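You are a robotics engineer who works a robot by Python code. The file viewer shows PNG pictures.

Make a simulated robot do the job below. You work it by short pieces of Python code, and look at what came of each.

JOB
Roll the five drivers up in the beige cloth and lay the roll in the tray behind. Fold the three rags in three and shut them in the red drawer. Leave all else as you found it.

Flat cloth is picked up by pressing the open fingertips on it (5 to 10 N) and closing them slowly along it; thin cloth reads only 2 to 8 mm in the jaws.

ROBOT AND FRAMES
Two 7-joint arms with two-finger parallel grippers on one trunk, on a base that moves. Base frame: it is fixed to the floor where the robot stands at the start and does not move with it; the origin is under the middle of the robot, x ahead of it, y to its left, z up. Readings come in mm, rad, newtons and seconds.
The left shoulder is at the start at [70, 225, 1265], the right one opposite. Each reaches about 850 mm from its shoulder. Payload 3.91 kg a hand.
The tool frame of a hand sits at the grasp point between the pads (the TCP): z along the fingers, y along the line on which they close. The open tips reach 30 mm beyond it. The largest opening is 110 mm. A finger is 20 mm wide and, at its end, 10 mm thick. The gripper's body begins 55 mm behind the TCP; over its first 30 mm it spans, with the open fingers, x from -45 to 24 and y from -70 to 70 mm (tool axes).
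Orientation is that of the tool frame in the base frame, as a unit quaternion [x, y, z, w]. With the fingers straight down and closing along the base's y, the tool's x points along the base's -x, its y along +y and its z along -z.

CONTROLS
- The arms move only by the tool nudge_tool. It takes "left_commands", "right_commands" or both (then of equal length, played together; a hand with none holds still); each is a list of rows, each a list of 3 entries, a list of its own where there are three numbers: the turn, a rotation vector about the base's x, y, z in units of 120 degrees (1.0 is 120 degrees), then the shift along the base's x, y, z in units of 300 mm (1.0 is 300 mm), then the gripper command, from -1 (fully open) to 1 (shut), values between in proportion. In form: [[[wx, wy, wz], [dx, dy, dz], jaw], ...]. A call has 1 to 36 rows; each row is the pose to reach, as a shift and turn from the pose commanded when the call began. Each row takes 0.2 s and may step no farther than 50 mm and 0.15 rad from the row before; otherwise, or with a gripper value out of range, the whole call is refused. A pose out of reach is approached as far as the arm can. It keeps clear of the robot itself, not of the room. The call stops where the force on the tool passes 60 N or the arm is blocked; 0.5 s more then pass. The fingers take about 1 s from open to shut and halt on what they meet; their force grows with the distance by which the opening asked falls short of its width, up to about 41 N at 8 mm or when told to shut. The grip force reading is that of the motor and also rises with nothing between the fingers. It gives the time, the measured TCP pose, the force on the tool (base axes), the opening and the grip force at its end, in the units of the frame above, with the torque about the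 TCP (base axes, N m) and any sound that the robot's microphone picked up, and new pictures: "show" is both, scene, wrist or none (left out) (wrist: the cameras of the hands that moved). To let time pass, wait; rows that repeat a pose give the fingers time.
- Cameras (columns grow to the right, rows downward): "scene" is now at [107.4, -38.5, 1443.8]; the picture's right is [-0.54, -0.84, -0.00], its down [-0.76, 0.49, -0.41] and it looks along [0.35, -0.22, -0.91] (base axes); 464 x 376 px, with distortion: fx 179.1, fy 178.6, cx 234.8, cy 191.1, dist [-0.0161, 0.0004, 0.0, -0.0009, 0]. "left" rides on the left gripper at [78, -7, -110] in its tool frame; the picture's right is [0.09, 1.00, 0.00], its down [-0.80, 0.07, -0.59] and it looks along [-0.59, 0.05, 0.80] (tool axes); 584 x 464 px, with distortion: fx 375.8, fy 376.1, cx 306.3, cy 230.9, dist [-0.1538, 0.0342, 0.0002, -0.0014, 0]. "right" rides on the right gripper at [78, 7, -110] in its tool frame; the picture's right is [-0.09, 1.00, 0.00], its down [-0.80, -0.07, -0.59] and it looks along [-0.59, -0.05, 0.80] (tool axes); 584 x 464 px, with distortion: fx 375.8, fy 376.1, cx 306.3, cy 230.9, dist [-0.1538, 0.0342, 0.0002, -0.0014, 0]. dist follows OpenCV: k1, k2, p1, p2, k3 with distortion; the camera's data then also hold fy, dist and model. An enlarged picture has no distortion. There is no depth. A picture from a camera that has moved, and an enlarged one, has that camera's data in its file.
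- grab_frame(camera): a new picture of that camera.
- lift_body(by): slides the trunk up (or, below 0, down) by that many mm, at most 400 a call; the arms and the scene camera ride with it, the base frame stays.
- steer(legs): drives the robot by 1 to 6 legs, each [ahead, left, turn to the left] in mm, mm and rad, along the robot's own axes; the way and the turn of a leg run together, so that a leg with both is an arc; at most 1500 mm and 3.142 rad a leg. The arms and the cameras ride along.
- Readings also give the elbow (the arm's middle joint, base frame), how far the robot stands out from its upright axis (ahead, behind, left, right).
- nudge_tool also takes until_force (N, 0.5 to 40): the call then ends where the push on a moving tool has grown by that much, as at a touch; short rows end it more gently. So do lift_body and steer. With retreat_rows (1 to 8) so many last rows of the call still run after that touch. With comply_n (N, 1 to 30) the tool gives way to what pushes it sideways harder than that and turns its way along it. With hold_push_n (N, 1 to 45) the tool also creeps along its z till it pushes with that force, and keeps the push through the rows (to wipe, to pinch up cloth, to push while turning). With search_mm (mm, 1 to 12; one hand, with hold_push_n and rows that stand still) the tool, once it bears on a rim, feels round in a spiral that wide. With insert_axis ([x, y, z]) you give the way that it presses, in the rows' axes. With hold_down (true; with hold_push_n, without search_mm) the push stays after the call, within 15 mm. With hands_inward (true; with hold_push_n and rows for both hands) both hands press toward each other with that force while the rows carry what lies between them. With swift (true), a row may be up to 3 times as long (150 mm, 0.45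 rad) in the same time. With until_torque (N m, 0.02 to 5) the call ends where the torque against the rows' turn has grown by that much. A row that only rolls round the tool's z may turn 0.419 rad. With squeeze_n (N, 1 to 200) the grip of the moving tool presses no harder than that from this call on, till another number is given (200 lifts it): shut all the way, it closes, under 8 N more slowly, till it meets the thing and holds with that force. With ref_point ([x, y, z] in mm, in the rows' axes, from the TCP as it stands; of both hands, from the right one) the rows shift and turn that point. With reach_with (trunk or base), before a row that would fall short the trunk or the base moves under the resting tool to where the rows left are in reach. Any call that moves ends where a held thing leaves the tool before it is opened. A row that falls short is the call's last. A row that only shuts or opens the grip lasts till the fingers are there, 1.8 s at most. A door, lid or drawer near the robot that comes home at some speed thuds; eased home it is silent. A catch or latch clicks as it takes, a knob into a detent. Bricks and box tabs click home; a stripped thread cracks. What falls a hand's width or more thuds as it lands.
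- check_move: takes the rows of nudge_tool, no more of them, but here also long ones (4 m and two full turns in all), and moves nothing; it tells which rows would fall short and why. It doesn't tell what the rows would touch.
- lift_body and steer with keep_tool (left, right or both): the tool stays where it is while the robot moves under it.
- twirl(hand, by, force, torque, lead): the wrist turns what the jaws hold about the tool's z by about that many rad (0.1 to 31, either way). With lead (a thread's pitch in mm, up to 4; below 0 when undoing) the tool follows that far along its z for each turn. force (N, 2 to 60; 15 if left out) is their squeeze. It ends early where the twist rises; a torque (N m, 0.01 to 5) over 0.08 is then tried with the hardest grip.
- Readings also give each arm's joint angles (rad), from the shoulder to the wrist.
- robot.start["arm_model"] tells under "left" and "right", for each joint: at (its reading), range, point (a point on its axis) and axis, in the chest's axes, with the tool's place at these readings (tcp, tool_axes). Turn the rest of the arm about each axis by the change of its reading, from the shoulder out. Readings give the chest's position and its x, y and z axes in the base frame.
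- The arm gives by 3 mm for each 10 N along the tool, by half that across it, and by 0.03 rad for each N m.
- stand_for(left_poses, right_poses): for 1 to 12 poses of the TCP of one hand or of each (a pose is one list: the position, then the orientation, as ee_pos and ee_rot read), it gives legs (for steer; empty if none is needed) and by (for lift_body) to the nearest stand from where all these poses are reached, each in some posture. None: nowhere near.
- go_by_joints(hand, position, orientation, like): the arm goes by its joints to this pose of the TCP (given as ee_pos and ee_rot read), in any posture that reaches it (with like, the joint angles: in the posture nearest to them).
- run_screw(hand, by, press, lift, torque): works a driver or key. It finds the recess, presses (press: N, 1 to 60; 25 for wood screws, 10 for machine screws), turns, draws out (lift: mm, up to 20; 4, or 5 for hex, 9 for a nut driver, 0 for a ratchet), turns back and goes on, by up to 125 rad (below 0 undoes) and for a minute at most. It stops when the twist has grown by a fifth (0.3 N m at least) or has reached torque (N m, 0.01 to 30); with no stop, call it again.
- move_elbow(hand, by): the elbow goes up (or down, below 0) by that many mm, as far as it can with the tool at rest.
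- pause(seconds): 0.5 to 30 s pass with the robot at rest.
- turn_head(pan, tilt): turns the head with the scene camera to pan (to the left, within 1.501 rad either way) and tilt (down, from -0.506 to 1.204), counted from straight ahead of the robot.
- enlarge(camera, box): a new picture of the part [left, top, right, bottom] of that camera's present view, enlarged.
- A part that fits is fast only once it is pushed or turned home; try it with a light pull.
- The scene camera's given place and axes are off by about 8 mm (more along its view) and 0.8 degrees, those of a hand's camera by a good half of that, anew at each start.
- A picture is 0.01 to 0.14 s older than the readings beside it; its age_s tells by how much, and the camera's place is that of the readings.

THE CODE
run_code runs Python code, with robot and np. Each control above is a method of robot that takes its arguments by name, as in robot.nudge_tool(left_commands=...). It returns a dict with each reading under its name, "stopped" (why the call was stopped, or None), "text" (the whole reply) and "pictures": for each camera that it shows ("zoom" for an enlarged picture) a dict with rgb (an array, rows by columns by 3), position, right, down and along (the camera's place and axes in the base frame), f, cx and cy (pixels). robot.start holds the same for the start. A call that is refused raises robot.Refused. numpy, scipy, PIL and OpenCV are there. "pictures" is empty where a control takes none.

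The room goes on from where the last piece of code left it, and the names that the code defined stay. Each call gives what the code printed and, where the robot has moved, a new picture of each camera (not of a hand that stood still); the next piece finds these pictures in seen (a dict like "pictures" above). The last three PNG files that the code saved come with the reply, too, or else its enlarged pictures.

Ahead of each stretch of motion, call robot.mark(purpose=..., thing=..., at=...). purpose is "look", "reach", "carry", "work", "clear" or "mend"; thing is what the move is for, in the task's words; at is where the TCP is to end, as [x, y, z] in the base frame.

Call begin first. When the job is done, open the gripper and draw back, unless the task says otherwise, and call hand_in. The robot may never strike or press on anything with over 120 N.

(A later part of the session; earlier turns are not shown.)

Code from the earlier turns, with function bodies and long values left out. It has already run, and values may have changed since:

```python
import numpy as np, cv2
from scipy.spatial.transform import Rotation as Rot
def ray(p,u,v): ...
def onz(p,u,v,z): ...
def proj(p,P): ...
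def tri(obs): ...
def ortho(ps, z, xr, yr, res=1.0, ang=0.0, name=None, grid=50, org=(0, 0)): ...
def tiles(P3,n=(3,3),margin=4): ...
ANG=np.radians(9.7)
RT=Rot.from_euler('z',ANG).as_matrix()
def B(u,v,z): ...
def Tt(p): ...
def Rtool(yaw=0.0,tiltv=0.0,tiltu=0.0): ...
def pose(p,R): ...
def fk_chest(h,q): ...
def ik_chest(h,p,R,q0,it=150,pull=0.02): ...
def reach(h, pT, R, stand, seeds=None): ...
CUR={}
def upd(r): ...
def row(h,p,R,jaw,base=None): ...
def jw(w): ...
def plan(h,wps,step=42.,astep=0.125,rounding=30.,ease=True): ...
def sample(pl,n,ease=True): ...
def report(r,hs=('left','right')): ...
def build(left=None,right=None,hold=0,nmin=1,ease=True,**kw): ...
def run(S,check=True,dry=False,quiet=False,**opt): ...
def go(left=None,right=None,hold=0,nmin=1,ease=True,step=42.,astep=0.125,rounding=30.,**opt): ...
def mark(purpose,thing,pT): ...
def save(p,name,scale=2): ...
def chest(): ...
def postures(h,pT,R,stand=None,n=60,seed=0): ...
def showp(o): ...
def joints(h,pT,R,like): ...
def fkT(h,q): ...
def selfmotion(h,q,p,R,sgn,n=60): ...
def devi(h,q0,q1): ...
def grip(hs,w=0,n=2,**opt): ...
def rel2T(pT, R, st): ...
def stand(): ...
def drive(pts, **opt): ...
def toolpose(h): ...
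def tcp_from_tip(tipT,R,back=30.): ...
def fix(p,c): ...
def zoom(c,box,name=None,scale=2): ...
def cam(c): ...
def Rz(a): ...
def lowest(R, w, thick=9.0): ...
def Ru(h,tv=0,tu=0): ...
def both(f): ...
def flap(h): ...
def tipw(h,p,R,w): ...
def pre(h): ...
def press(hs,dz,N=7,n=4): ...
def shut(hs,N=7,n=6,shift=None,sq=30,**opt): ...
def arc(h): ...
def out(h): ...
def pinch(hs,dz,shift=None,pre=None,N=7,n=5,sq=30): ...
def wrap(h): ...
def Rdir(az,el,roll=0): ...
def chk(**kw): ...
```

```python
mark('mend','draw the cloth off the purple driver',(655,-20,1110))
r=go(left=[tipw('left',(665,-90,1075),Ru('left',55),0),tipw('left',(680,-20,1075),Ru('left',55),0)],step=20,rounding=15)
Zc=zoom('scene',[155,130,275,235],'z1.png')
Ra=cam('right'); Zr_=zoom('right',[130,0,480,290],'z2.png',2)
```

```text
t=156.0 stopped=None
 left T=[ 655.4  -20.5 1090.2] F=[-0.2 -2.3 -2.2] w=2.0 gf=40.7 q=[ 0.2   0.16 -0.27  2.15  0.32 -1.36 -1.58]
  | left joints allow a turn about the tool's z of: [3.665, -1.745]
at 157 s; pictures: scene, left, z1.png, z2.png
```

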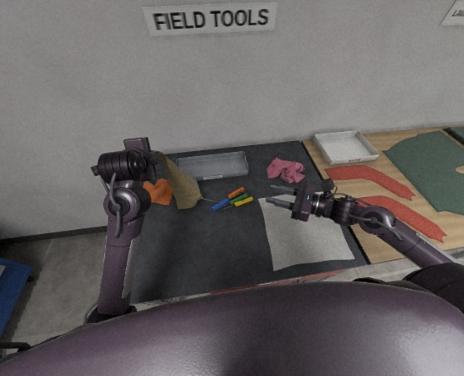

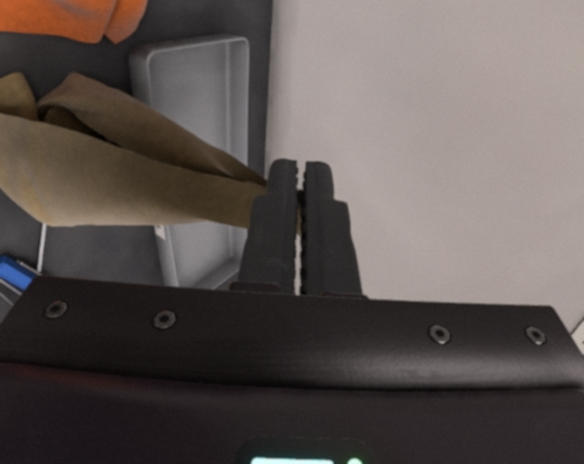

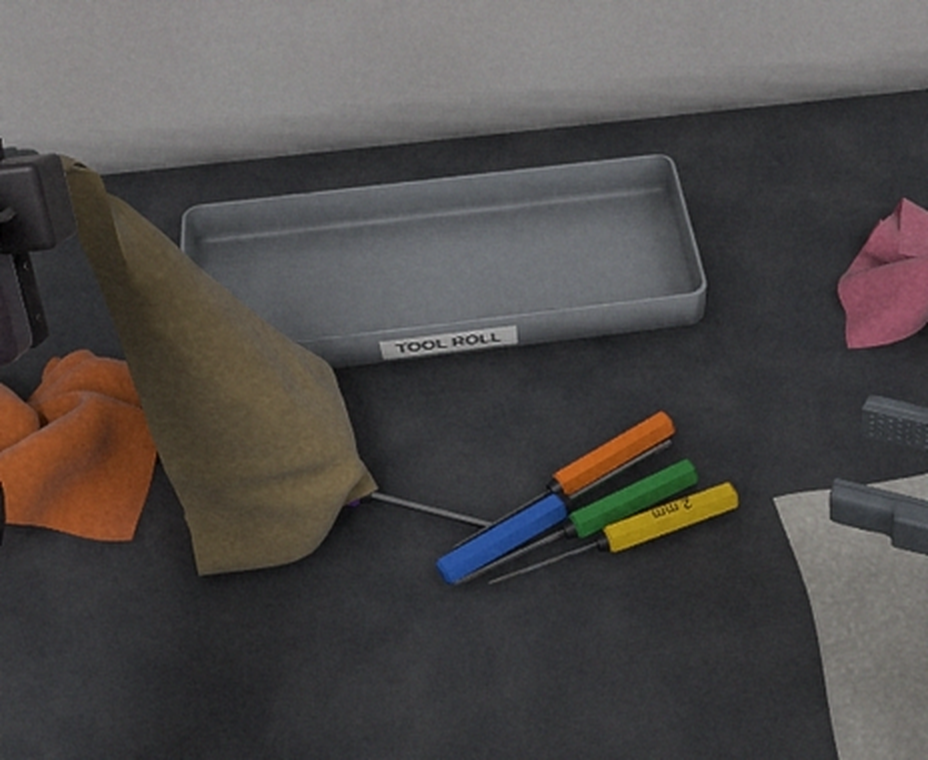

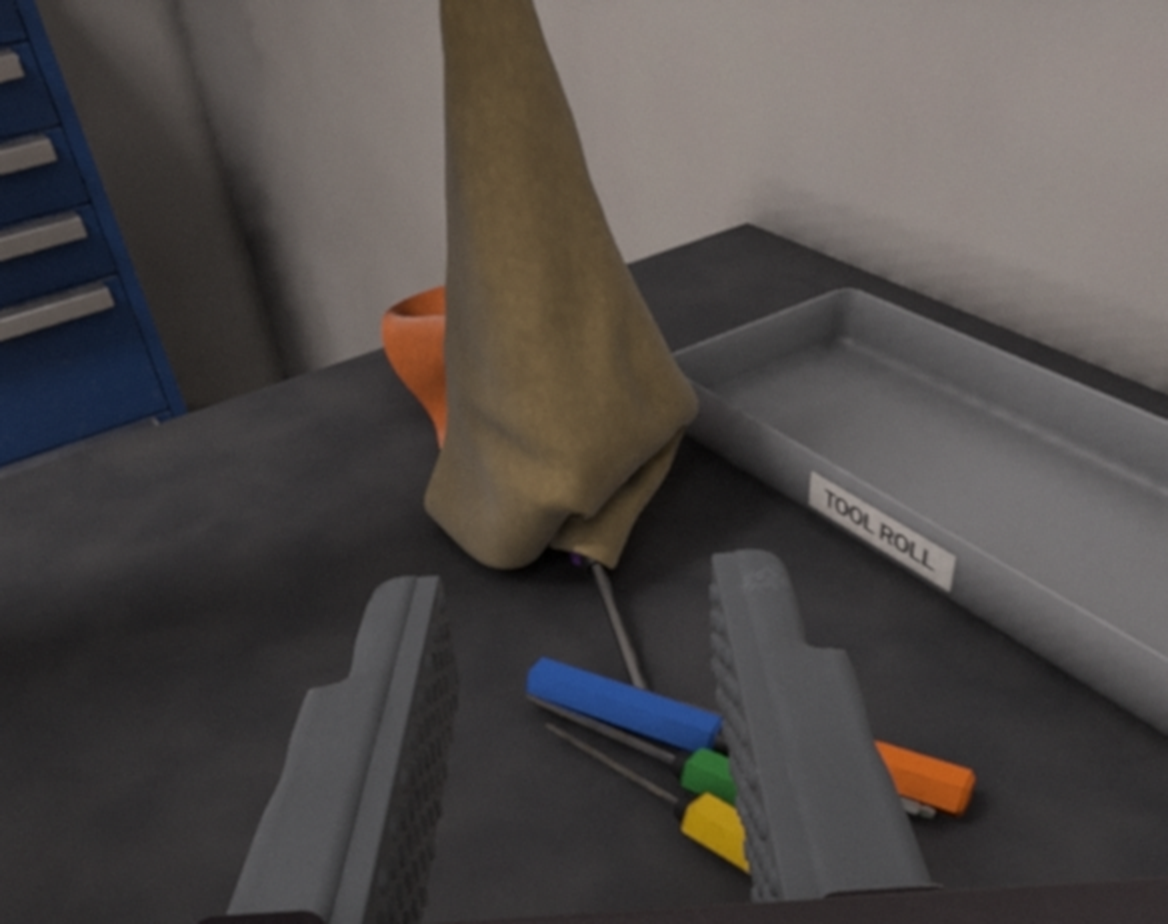

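```python
mark('mend','lift the beige cloth clear of the drivers',(500,-100,1260))
W=[tipw('left',(665,-30,1160),Ru('left',65),0),tipw('left',(600,-60,1240),Rdir(-15,-12,-90),0),tipw('left',(520,-110,1270),Rdir(-35,-8,-90),0)]
print(chk(left=W,step=25))
r=go(left=W,step=25,rounding=15)
Zc=zoom('scene',[130,90,290,250],'z1.png')
Ra=cam('right'); save(Ra,'z2.png',1.5)
```

```text
n=12 left | row 9: joint 4, 5 at its end (1 is at the shoulder); short by 21.0 mm and 0.087 rad
CHECK n=12: left hand would fall short: row 9, 10, 11, 12 (row 9: joint 4, 5 at its end (1 is at the shoulder); short by 20.0 mm and 0.087 rad; the last pose is in reach with the trunk moved by -150.0 mm; with reach_with the robot looks for a place from which the rows are in reach)
Traceback (most recent call last):
  File "code82", line 5, in <module>
    r=go(left=W,step=25,rounding=15)
  File "code10", line 71, in go
    return run(build(left,right,hold,nmin,ease,step=step,astep=astep,rounding=rounding),**opt)
  File "code10", line 54, in run
    raise RuntimeError('not in reach')
RuntimeError: not in reach
at 157 s; pictures: scene
```

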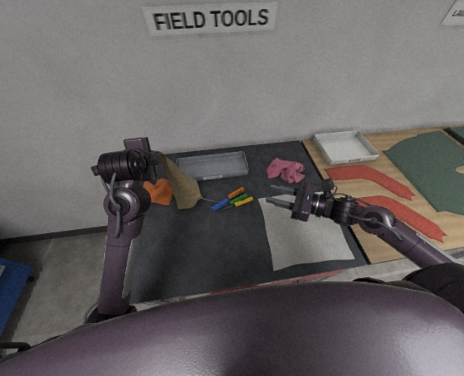

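```python
W=[tipw('left',(670,-30,1160),Ru('left',65),0),tipw('left',(650,-70,1245),Rdir(-12,-10,-90),0),tipw('left',(590,-170,1290),Rdir(-35,0,-90),0)]
print(chk(left=W,step=25))
r=go(left=W,step=25,rounding=15)
Zc=zoom('scene',[130,70,290,250],'z1.png')
Ra=cam('right'); save(Ra,'z2.png',1.5)
```

```text
ok n=13
t=161.8 stopped=None
 left T=[ 565.9 -151.7 1288. ] F=[-0.7 -1.   0.5] w=2.0 gf=40.9 q=[ 0.41  0.13 -0.04  2.43 -1.07 -0.84 -0.46]
  | left joints allow a turn about the tool's z of: [2.967, -1.222]
at 163 s; pictures: scene, left, z1.png, z2.png
```

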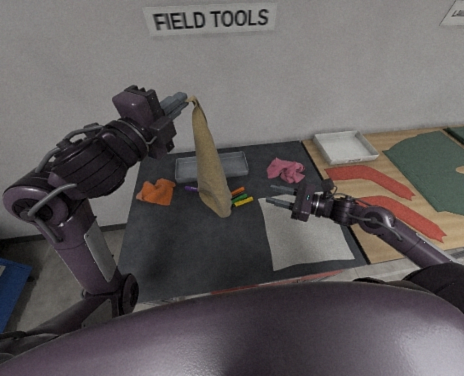

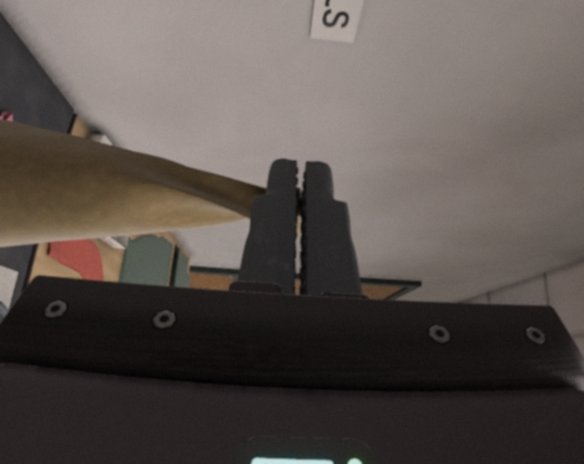

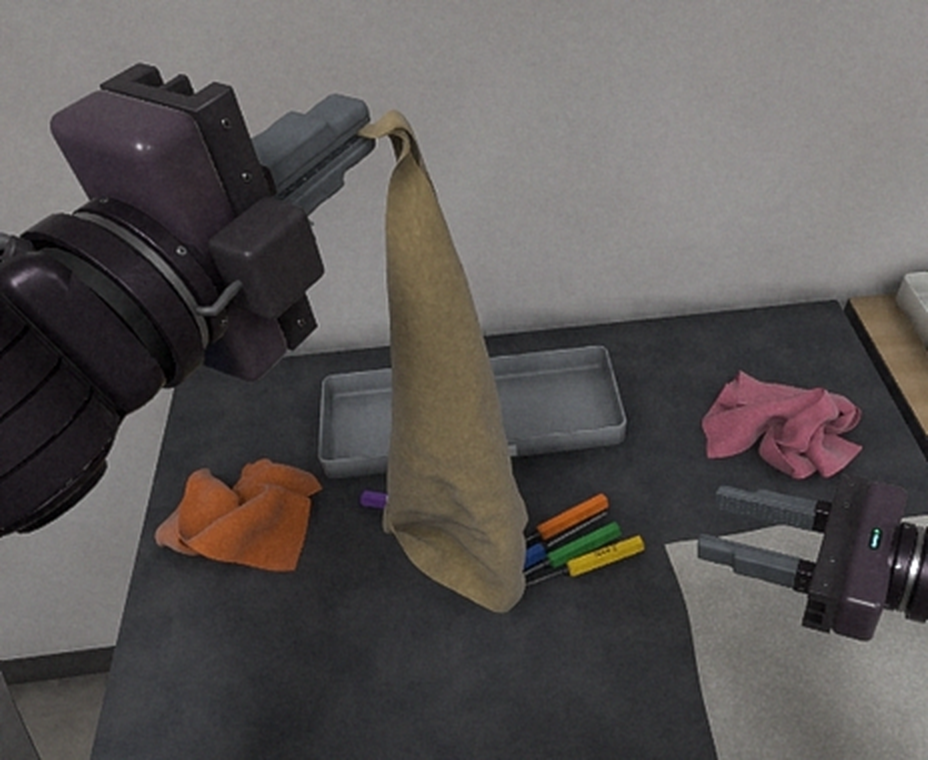

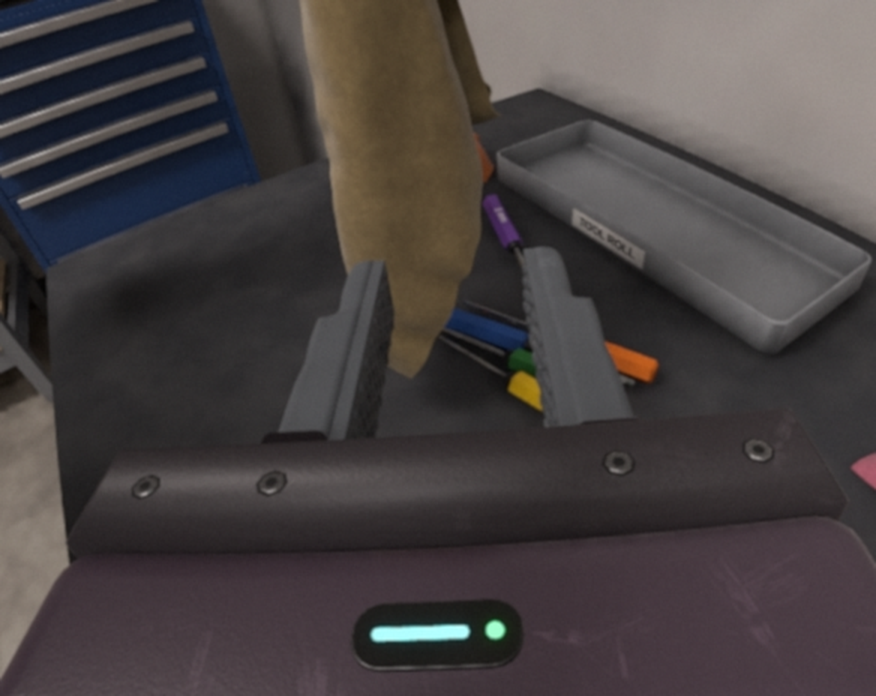

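```python
Zr_=zoom('right',[240,0,380,110],'z1.png',1)
o,d=ray(Ra,328,76)
for t in (300,350,400,450): print(Tt(o+d*t))
print('bottom',tri([(Ra,272,250),(Zc,500/2,611/2)]))
for az,p in((85,(660,-330,1060)),(95,(680,-330,1060))):
    print(chk(right=[tipw('right',p,Rdir(az,-5,0),50)]))
```

```text
[ 617.1 -249.1  986.9]
[ 643.1 -210.6  968.3]
[ 669.  -172.1  949.7]
[ 695.  -133.7  931. ]
bottom (array([ 592. , -101.8,  792.8]), [np.float64(7.4), np.float64(7.4)])
ok n=5
ok n=7
at 165 s; pictures: scene, z1.png
```

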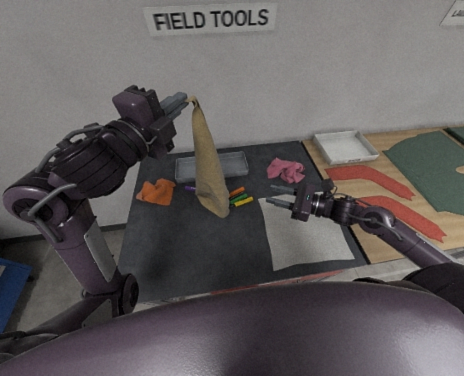

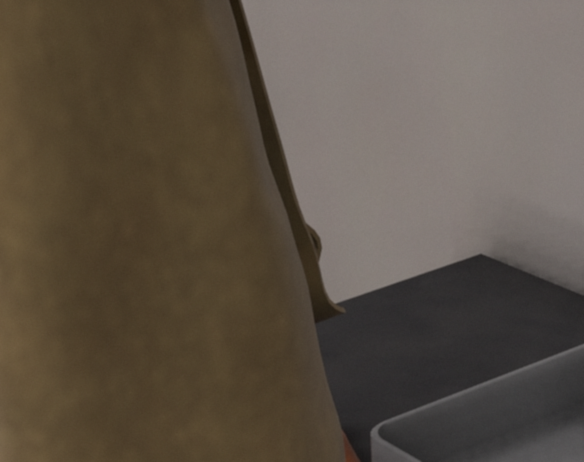

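```python
mark('mend','a second corner of the beige cloth',(690,-370,1075))
W=[tipw('right',(620,-370,1050),Rdir(80,-5,0),50),tipw('right',(700,-330,1080),Rdir(108,-5,0),50)]
print(chk(right=W))
r=go(right=W)
Ra=cam('right'); Zr_=zoom('right',[100,0,500,300],'z2.png',2)
```

```text
ok n=9
t=168.9 stopped=None
 right T=[ 709.7 -358.  1081.6] F=[ 1.1  0.1 -2.4] w=50.0 gf=0.2 q=[ 1.46  0.37 -1.96  0.44 -0.68  1.87 -2.57]
  | right joints allow a turn about the tool's z of: [4.887, -0.349]
at 169 s; pictures: scene, right, z2.png
```

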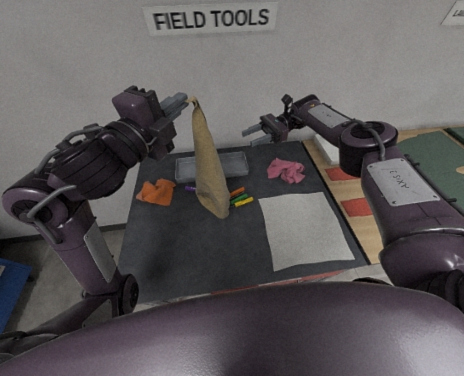

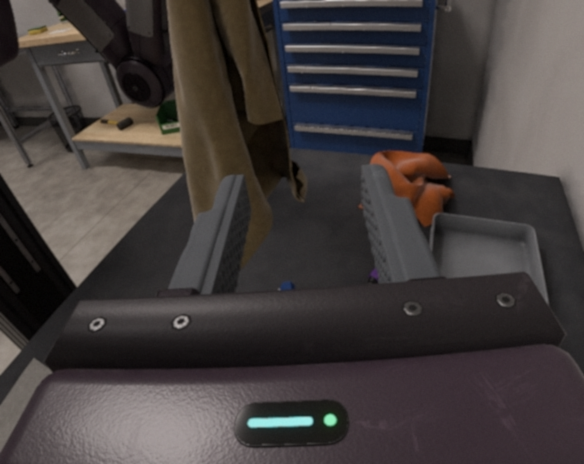

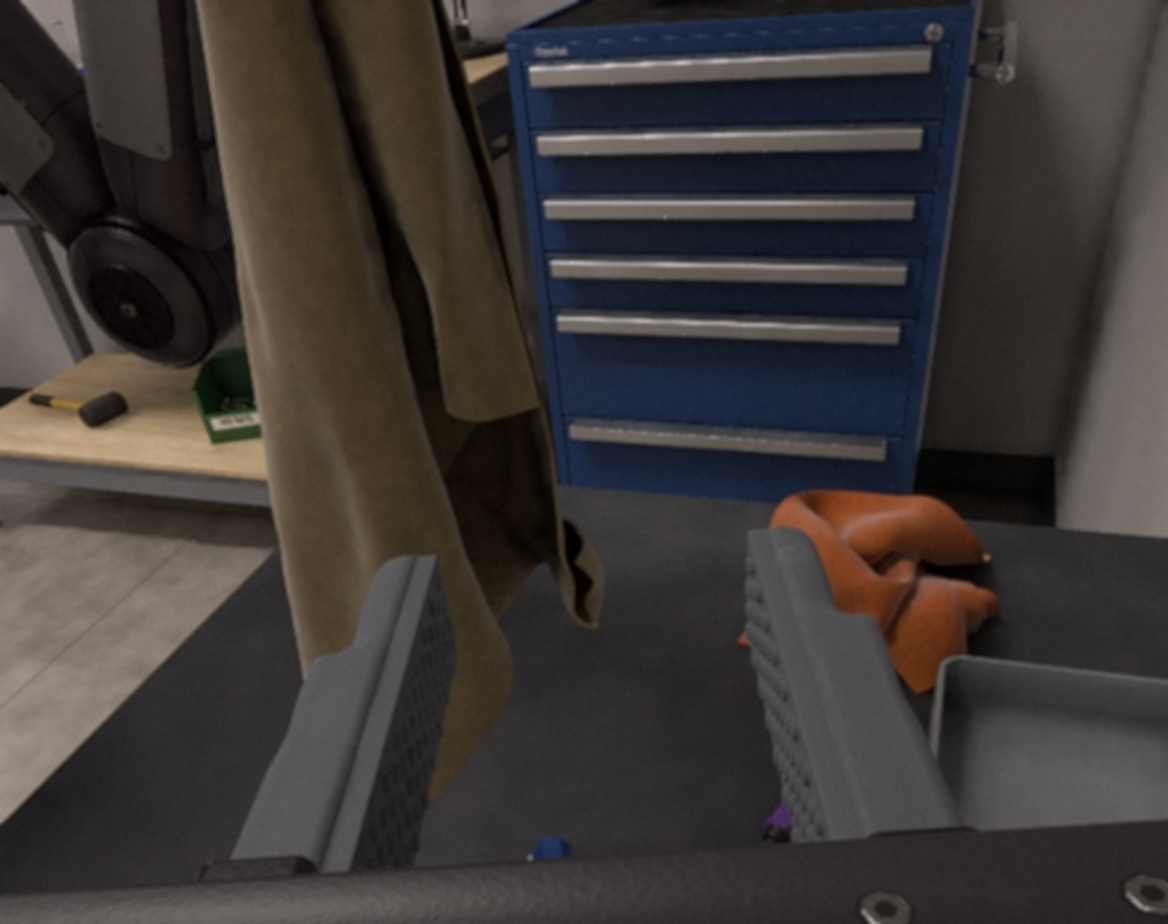

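```python
Za=Zr_; o,d=ray(Za,540/2,405/2); o2,d2=ray(Za,448/2,412/2); o3,d3=ray(Za,597/2,627/2)
print(Tt(o))
g=B(600,-180,1288)
for t in (220,250,280,310,340,370): print(t,Tt(o+d*t),round(np.linalg.norm(o+d*t-g)),Tt(o2+d2*t),Tt(o3+d3*t))
La=cam('left'); save(La,'z1.png',1.5)
Zs=zoom('scene',[180,140,260,225],'z3.png')
print(proj(Zs,[o+d*t for t in (220,250,280,310,340)])*2)
```

```text
[ 749.  -451.2 1170.8]
220 [ 668.5 -267.  1081.5] 234 [ 650.8 -275.2 1082.7] [ 683.8 -287.2 1039.4]
250 [ 657.5 -241.9 1069.3] 234 [ 637.4 -251.2 1070.7] [ 674.9 -264.9 1021.5]
280 [ 646.5 -216.7 1057.1] 238 [ 624.  -227.2 1058.7] [ 666.  -242.5 1003.6]
310 [ 635.5 -191.6 1044.9] 246 [ 610.6 -203.2 1046.7] [ 657.1 -220.2  985.7]
340 [ 624.6 -166.5 1032.7] 257 [ 597.2 -179.2 1034.7] [ 648.3 -197.8  967.7]
370 [ 613.6 -141.4 1020.6] 271 [ 583.8 -155.2 1022.7] [ 639.4 -175.4  949.8]
[[559.4  33.3]
 [494.4  87. ]
 [429.8 140.5]
 [365.5 193.6]
 [301.6 246.5]]
at 169 s; pictures: z1.png, z3.png
```

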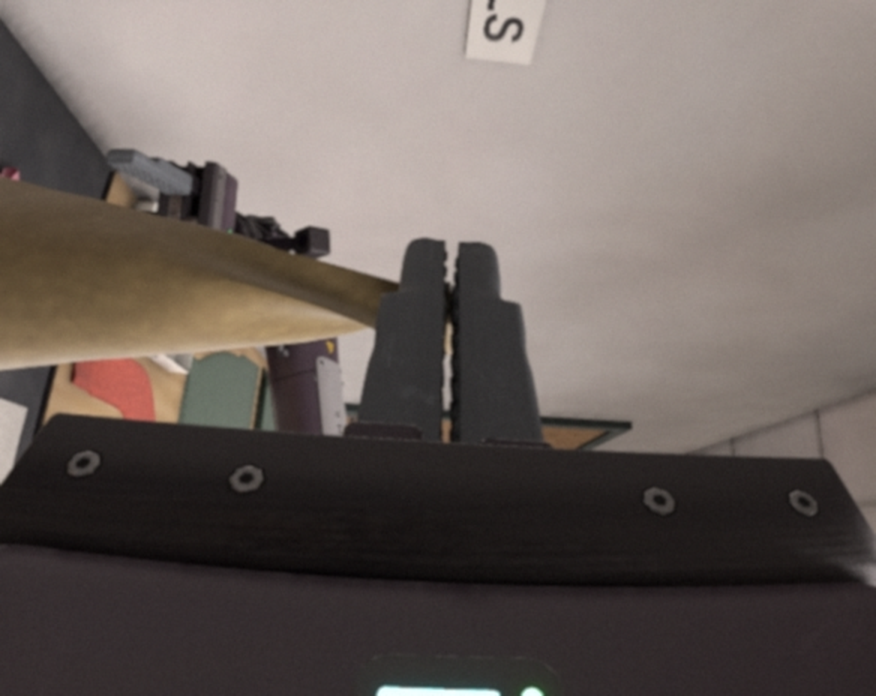

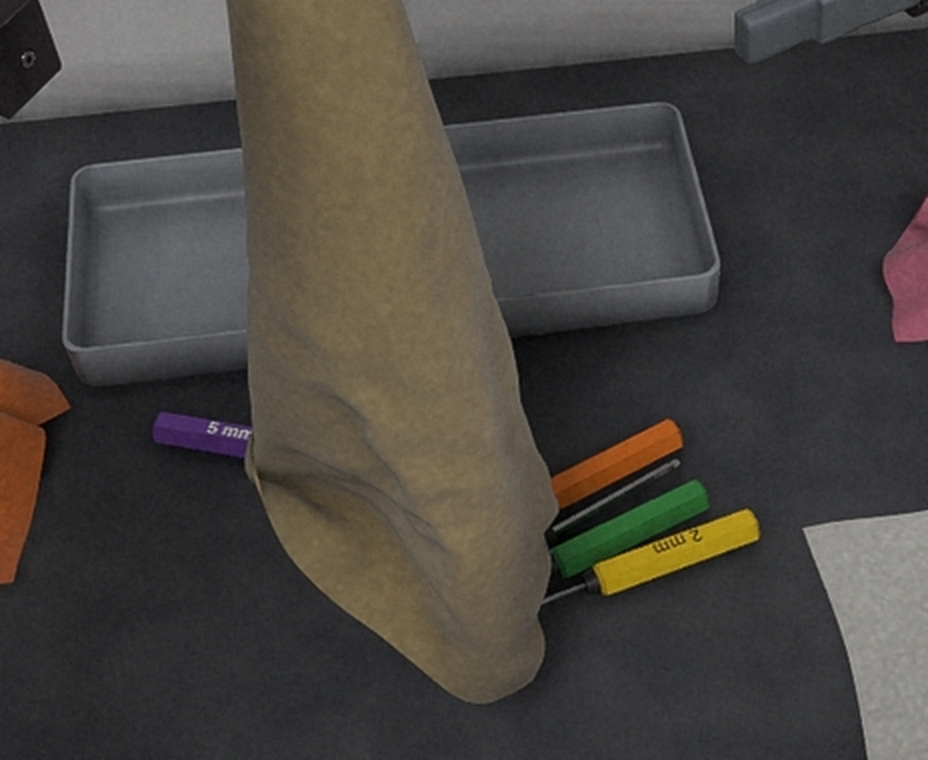

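```python
W=[tipw('right',(640,-265,1040),Rdir(100,-5,0),50)]
print(chk(right=W))
r=go(right=W,step=25)
Ra=cam('right'); Zb=zoom('right',[100,0,500,300],'z2.png',2)
print(proj(Zb,[o+d*t for t in (280,310,340,370)])*2)
```

```text
ok n=4
t=171.0 stopped=None
 right T=[ 644.9 -294.4 1042.2] F=[ 2.4  0.7 -1.9] w=50.0 gf=0.1 q=[ 1.18  0.72 -1.39  1.16 -0.76  1.19 -2.55]
  | right joints allow a turn about the tool's z of: [6.109, -2.094]
[[665.4 370.7]
 [631.3 378.6]
 [605.3 384.6]
 [584.9 389.3]]
at 171 s; pictures: scene, right, z2.png
```

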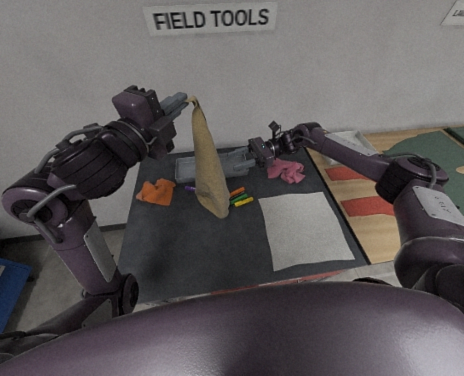

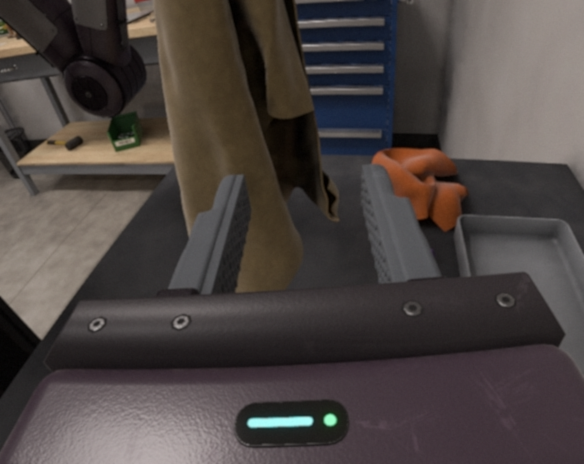

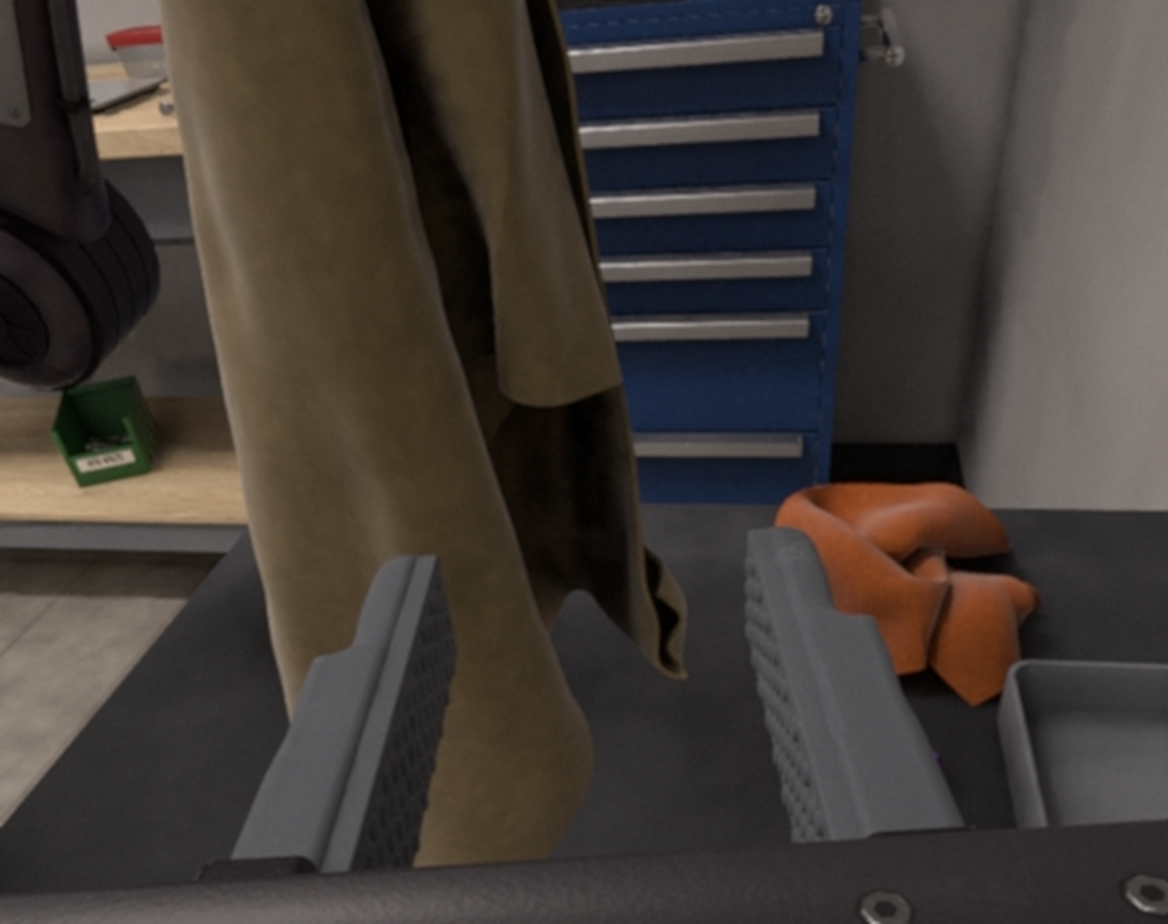

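```python
for a,b in(((540,405),(622,385)),((448,412),(502,394)),((597,627),(685,678)),((478,422),(545,406))):
    X,e=tri([(Za,a[0]/2,a[1]/2),(Zb,b[0]/2,b[1]/2)]); print(Tt(X),e)
```

```text
[ 631.7 -182.7 1040.1] [np.float64(0.4), np.float64(0.4)]
[ 609.5 -201.4 1046. ] [np.float64(0.2), np.float64(0.2)]
[ 643.5 -186.2  957.9] [np.float64(0.4), np.float64(0.4)]
[ 618.  -199.5 1042.4] [np.float64(0.2), np.float64(0.2)]
at 171 s; pictures: none, as the robot has not moved
```

```python
Rg=Rdir(104,-5,0)
mark('mend','the free corner of the beige cloth',(647,-200,972))
W=[tipw('right',(655,-240,975),Rg,36),tipw('right',(644,-205,968),Rg,36)]
r=go(right=W,step=25,rounding=10)
Zb2=zoom('right',[130,40,480,290],'z2.png',2)
```

```text
t=172.9 stopped=None
 right T=[ 650.6 -233.9  970.3] F=[ 2.1 -0.4 -2.1] w=35.2 gf=0.0 q=[ 1.17  0.46 -1.57  0.89 -0.63  1.28 -2.58]
  | right joints allow a turn about the tool's z of: [5.236, -2.094]
at 173 s; pictures: scene, right, z2.png
```

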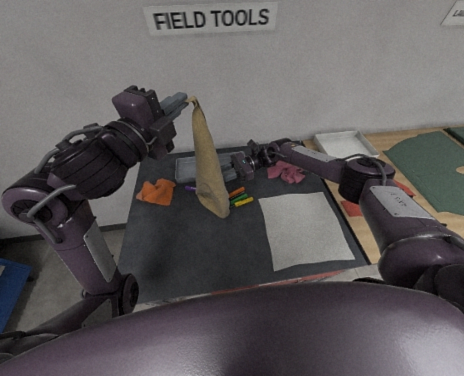

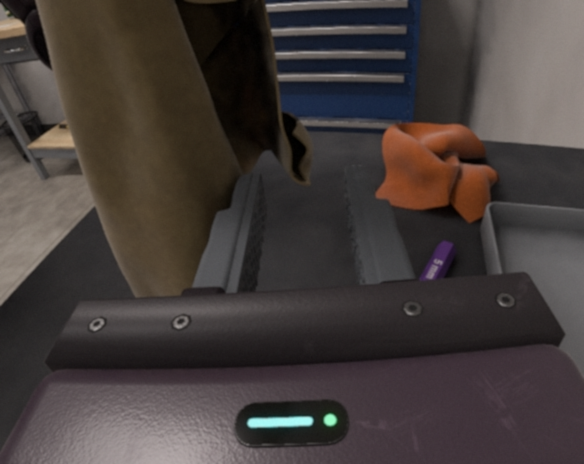

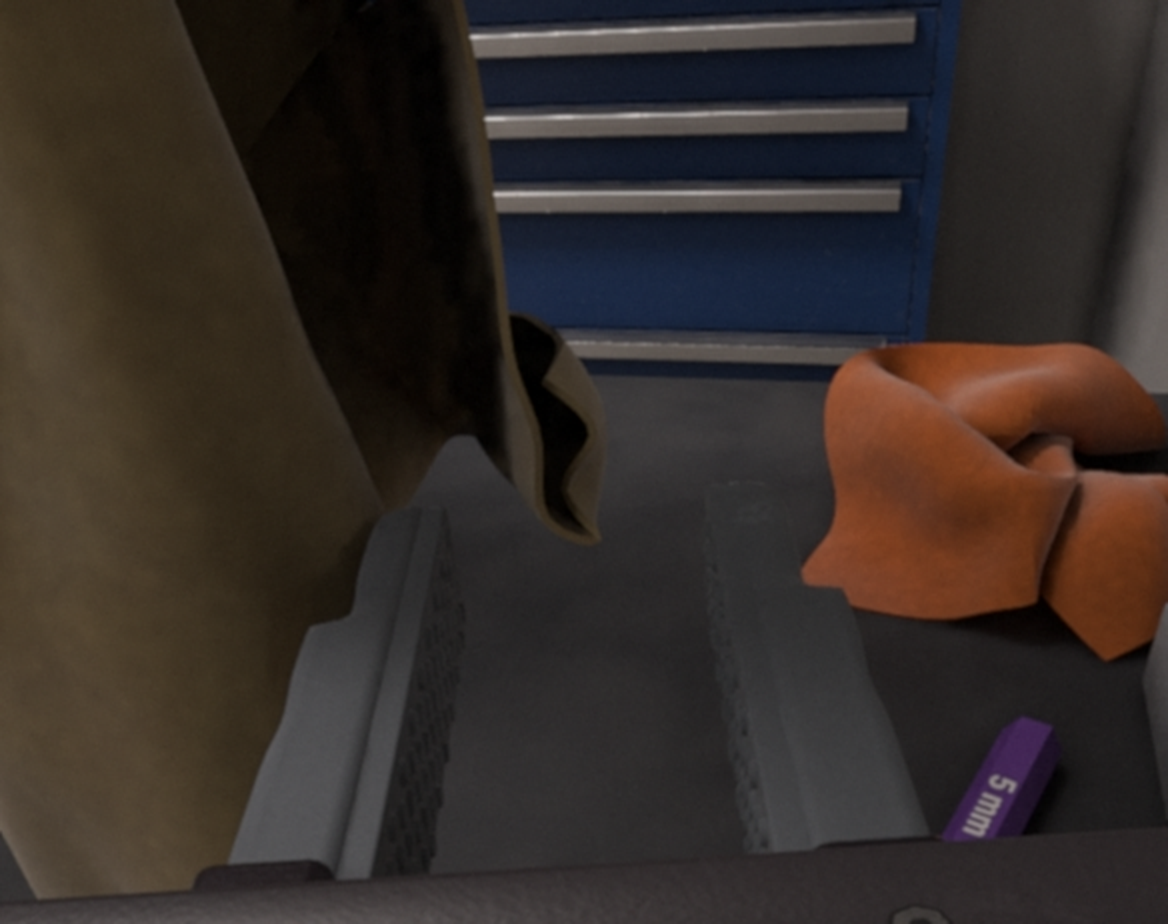

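```python
r=go(right=[tipw('right',(636,-173,970),Rg,36)],step=15,quiet=True)
r=grip(['right'],0,1,squeeze_n=35)
Zb2=zoom('right',[130,40,480,290],'z2.png',1)
```

```text
t=175.9 stopped=None
 right T=[ 642.5 -201.   973. ] F=[ 1.7  0.5 -2.2] w=2.4 gf=41.0 q=[ 1.14  0.45 -1.51  0.94 -0.62  1.19 -2.56]
  | right joints allow a turn about the tool's z of: [5.585, -2.269]
at 176 s; pictures: scene, right, z2.png
```

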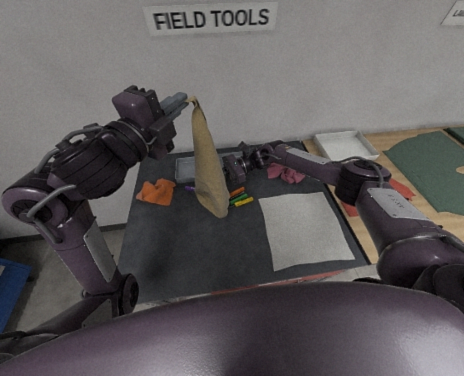

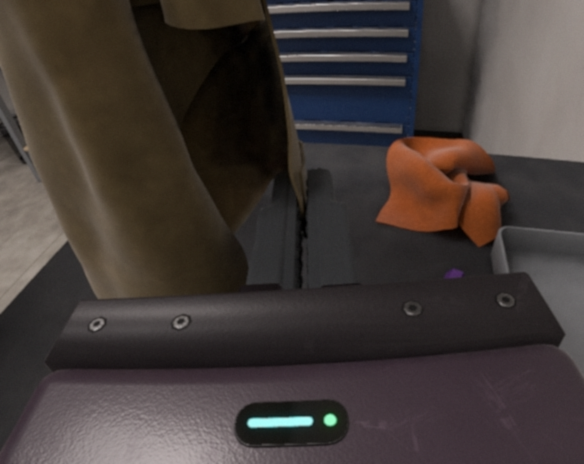

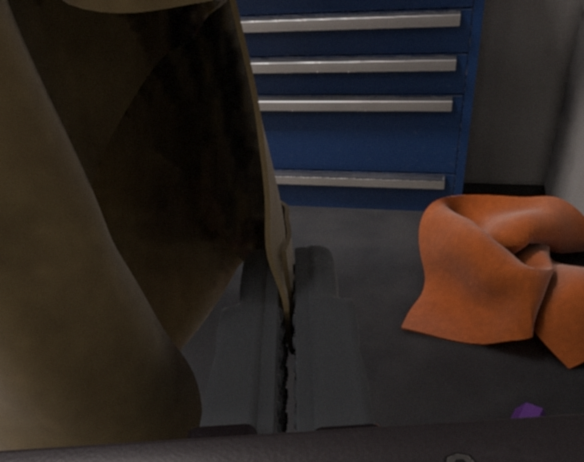

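```python
def tips(h): p,R=CUR[h]; return Tt(p+30*R[:,2])
print(tips('left'),tips('right'),np.linalg.norm(tips('left')-tips('right')))
WL=[tipw('left',(585,-90,1270),Rdir(-35,-5,-90),0),tipw('left',(580,-30,1210),Rdir(-35,-12,-90),0),tipw('left',(575,-15,1150),Rdir(-35,-20,-90),0)]
WR=[tipw('right',(620,-255,1010),Rdir(92,-8,0),0),tipw('right',(595,-320,1075),Rdir(80,-12,0),0),tipw('right',(575,-345,1150),Rdir(70,-18,0),0)]
S=build(left=WL,right=WR,step=25)
print([round(np.linalg.norm(a[0]+30*a[1][:,2]-b[0]-30*b[1][:,2])) for a,b in zip(S['left'],S['right'])])
run(S,dry=True);
```

```text
[ 590. -170. 1290.] [ 636. -173.  970.] 323.3032632065442
[316, 307, 303, 303, 303, 302, 302, 308, 312, 315, 318, 325, 330]
CHECK n=13: every row is in reach
at 176 s; pictures: scene
```

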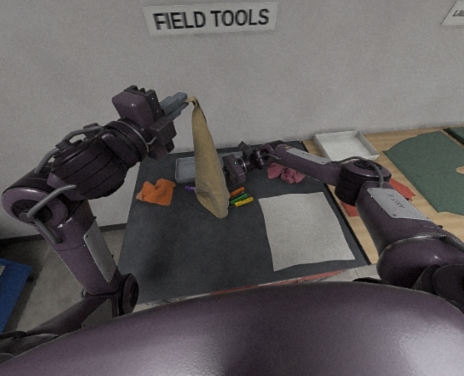

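```python
mark('mend','spread the beige cloth',(565,-370,1160))
r=run(S)
Zc=zoom('scene',[130,110,310,260],'z1.png')
```

```text
t=179.4 stopped=None
 left T=[ 551.6    1.  1158. ] F=[-0.8 -8.6  1.1] w=2.0 gf=40.6 q=[-0.02  0.69  0.43  2.41 -1.19 -0.26 -0.27]
 right T=[ 563.3 -367.5 1159.3] F=[ 0.4  8.5 -3.7] w=2.4 gf=41.0 q=[ 0.74  1.47 -0.75  2.1  -0.45  0.55 -1.86]
  | left joints allow a turn about the tool's z of: [2.793, -3.316]
  | right joints allow a turn about the tool's z of: [4.887, -1.047]
at 180 s; pictures: scene, right, left, z1.png
```

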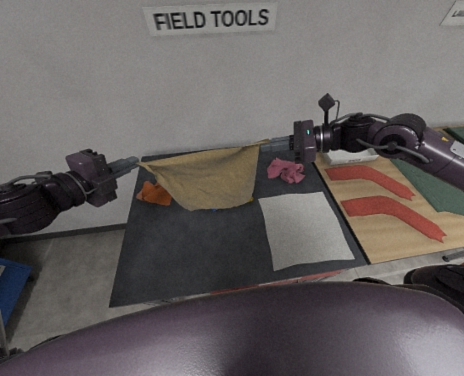

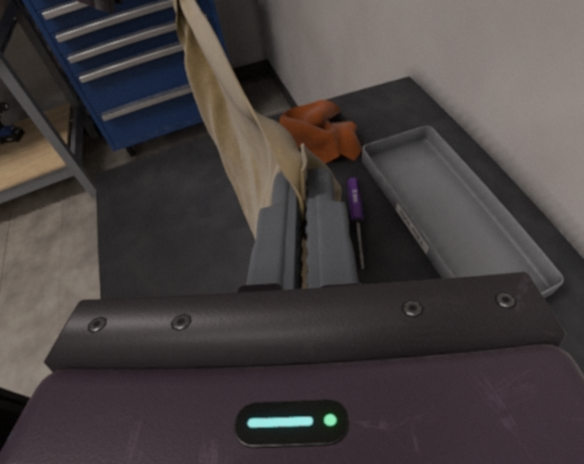

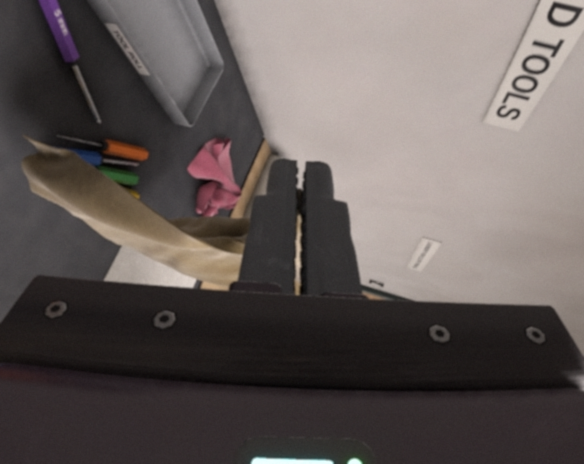

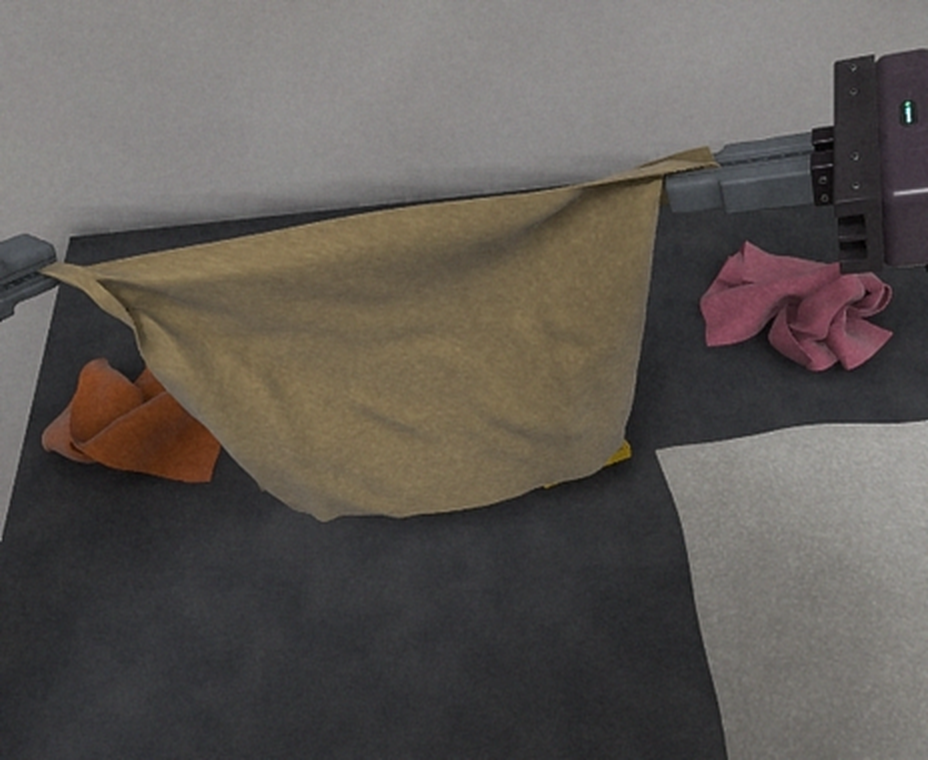

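```python
r=go(left=[tipw('left',(575,-18,1150),Rdir(-35,-20,-90),0)],right=[tipw('right',(575,-342,1150),Rdir(70,-18,0),0)],quiet=True)
mark('mend','lay the beige cloth flat',(465,-370,1160))
r=drive([(-15,-180,0)])
print(tips('left'),tips('right'))
def lay(u,z,t): 
    return dict(left=tipw('left',(u,-25,z),Rdir(-40,-20-25*t,-90),0),right=tipw('right',(u,-349,z),Rdir(65,-18-22*t,0),0))
K=[lay(550,1110,0),lay(550,1075,0.1),lay(470,990,0.4),lay(380,895,0.8),lay(310,822,1)]
print(chk(left=[k['left'] for k in K],right=[k['right'] for k in K],step=25))
```

```text
t=184.6 stopped=None
 left T=[ 456.8   18.4 1157.9] F=[-1.7 -7.1 -1.3] w=2.0 gf=41.4 q=[-0.01  0.68  0.42  2.41 -1.18 -0.27 -0.26]
 right T=[ 464.5 -346.1 1160.2] F=[ 1.2  5.3 -2.8] w=2.4 gf=40.6 q=[ 0.74  1.46 -0.75  2.1  -0.46  0.55 -1.86]
stand [ -10.7 -175.8   -0.3] chest [20.6, -178.0, 1265.6] [520.0, 260.0, 500.0, 590.0]
[ 479.7    1.8 1147.7] [ 474.5 -319.4 1150.8]
ok n=20
at 185 s; pictures: scene, right, left
```

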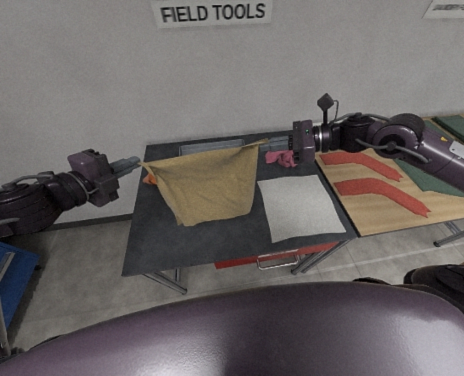

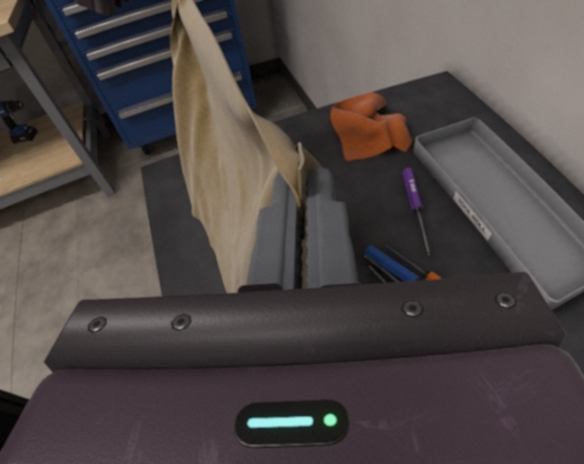

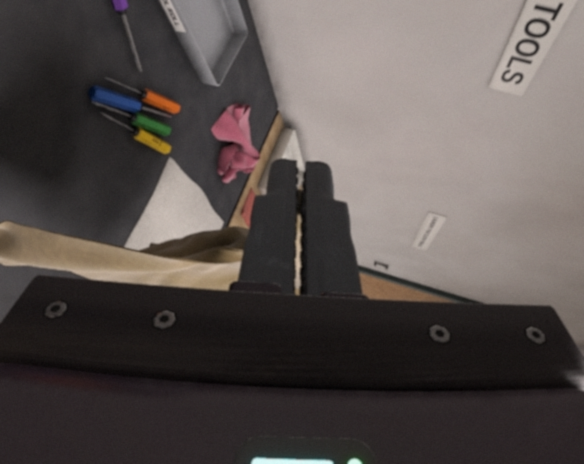

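```python
def lay(u,z,t): 
    return dict(left=tipw('left',(u,-22,z),Rdir(-40,-20-25*t,-90),0),right=tipw('right',(u,-340,z),Rdir(65,-18-22*t,0),0))
K=[lay(545,1115,0),lay(545,1070,0.1),lay(470,990,0.4),lay(385,895,0.8),lay(318,825,1)]
mark('mend','lay the beige cloth flat',(310,-360,845))
r=go(left=[k['left'] for k in K],right=[k['right'] for k in K],step=25,rounding=10)
Zc=zoom('scene',[130,160,290,280],'z1.png')
ortho([Zc],802,(250,720),(-440,80),0.5,ang=ANG,name='top.png',grid=50);
```

```text
t=190.0 stopped=None
 left T=[301.6  -8.5 846.7] F=[-0.2 -1.3  2.5] w=2.0 gf=40.9 q=[-0.82  0.47  0.11  2.26 -0.63 -0.44 -1.26]
 right T=[ 308.7 -361.   843.5] F=[-0.3  1.9 -1.7] w=2.4 gf=40.6 q=[ 0.23  1.43 -1.18  2.1  -0.15  0.11 -2.47]
  | left joints allow a turn about the tool's z of: [2.094, -3.142]
  | right joints allow a turn about the tool's z of: [5.411, -0.524]
at 190 s; pictures: scene, right, left, z1.png, top.png
```

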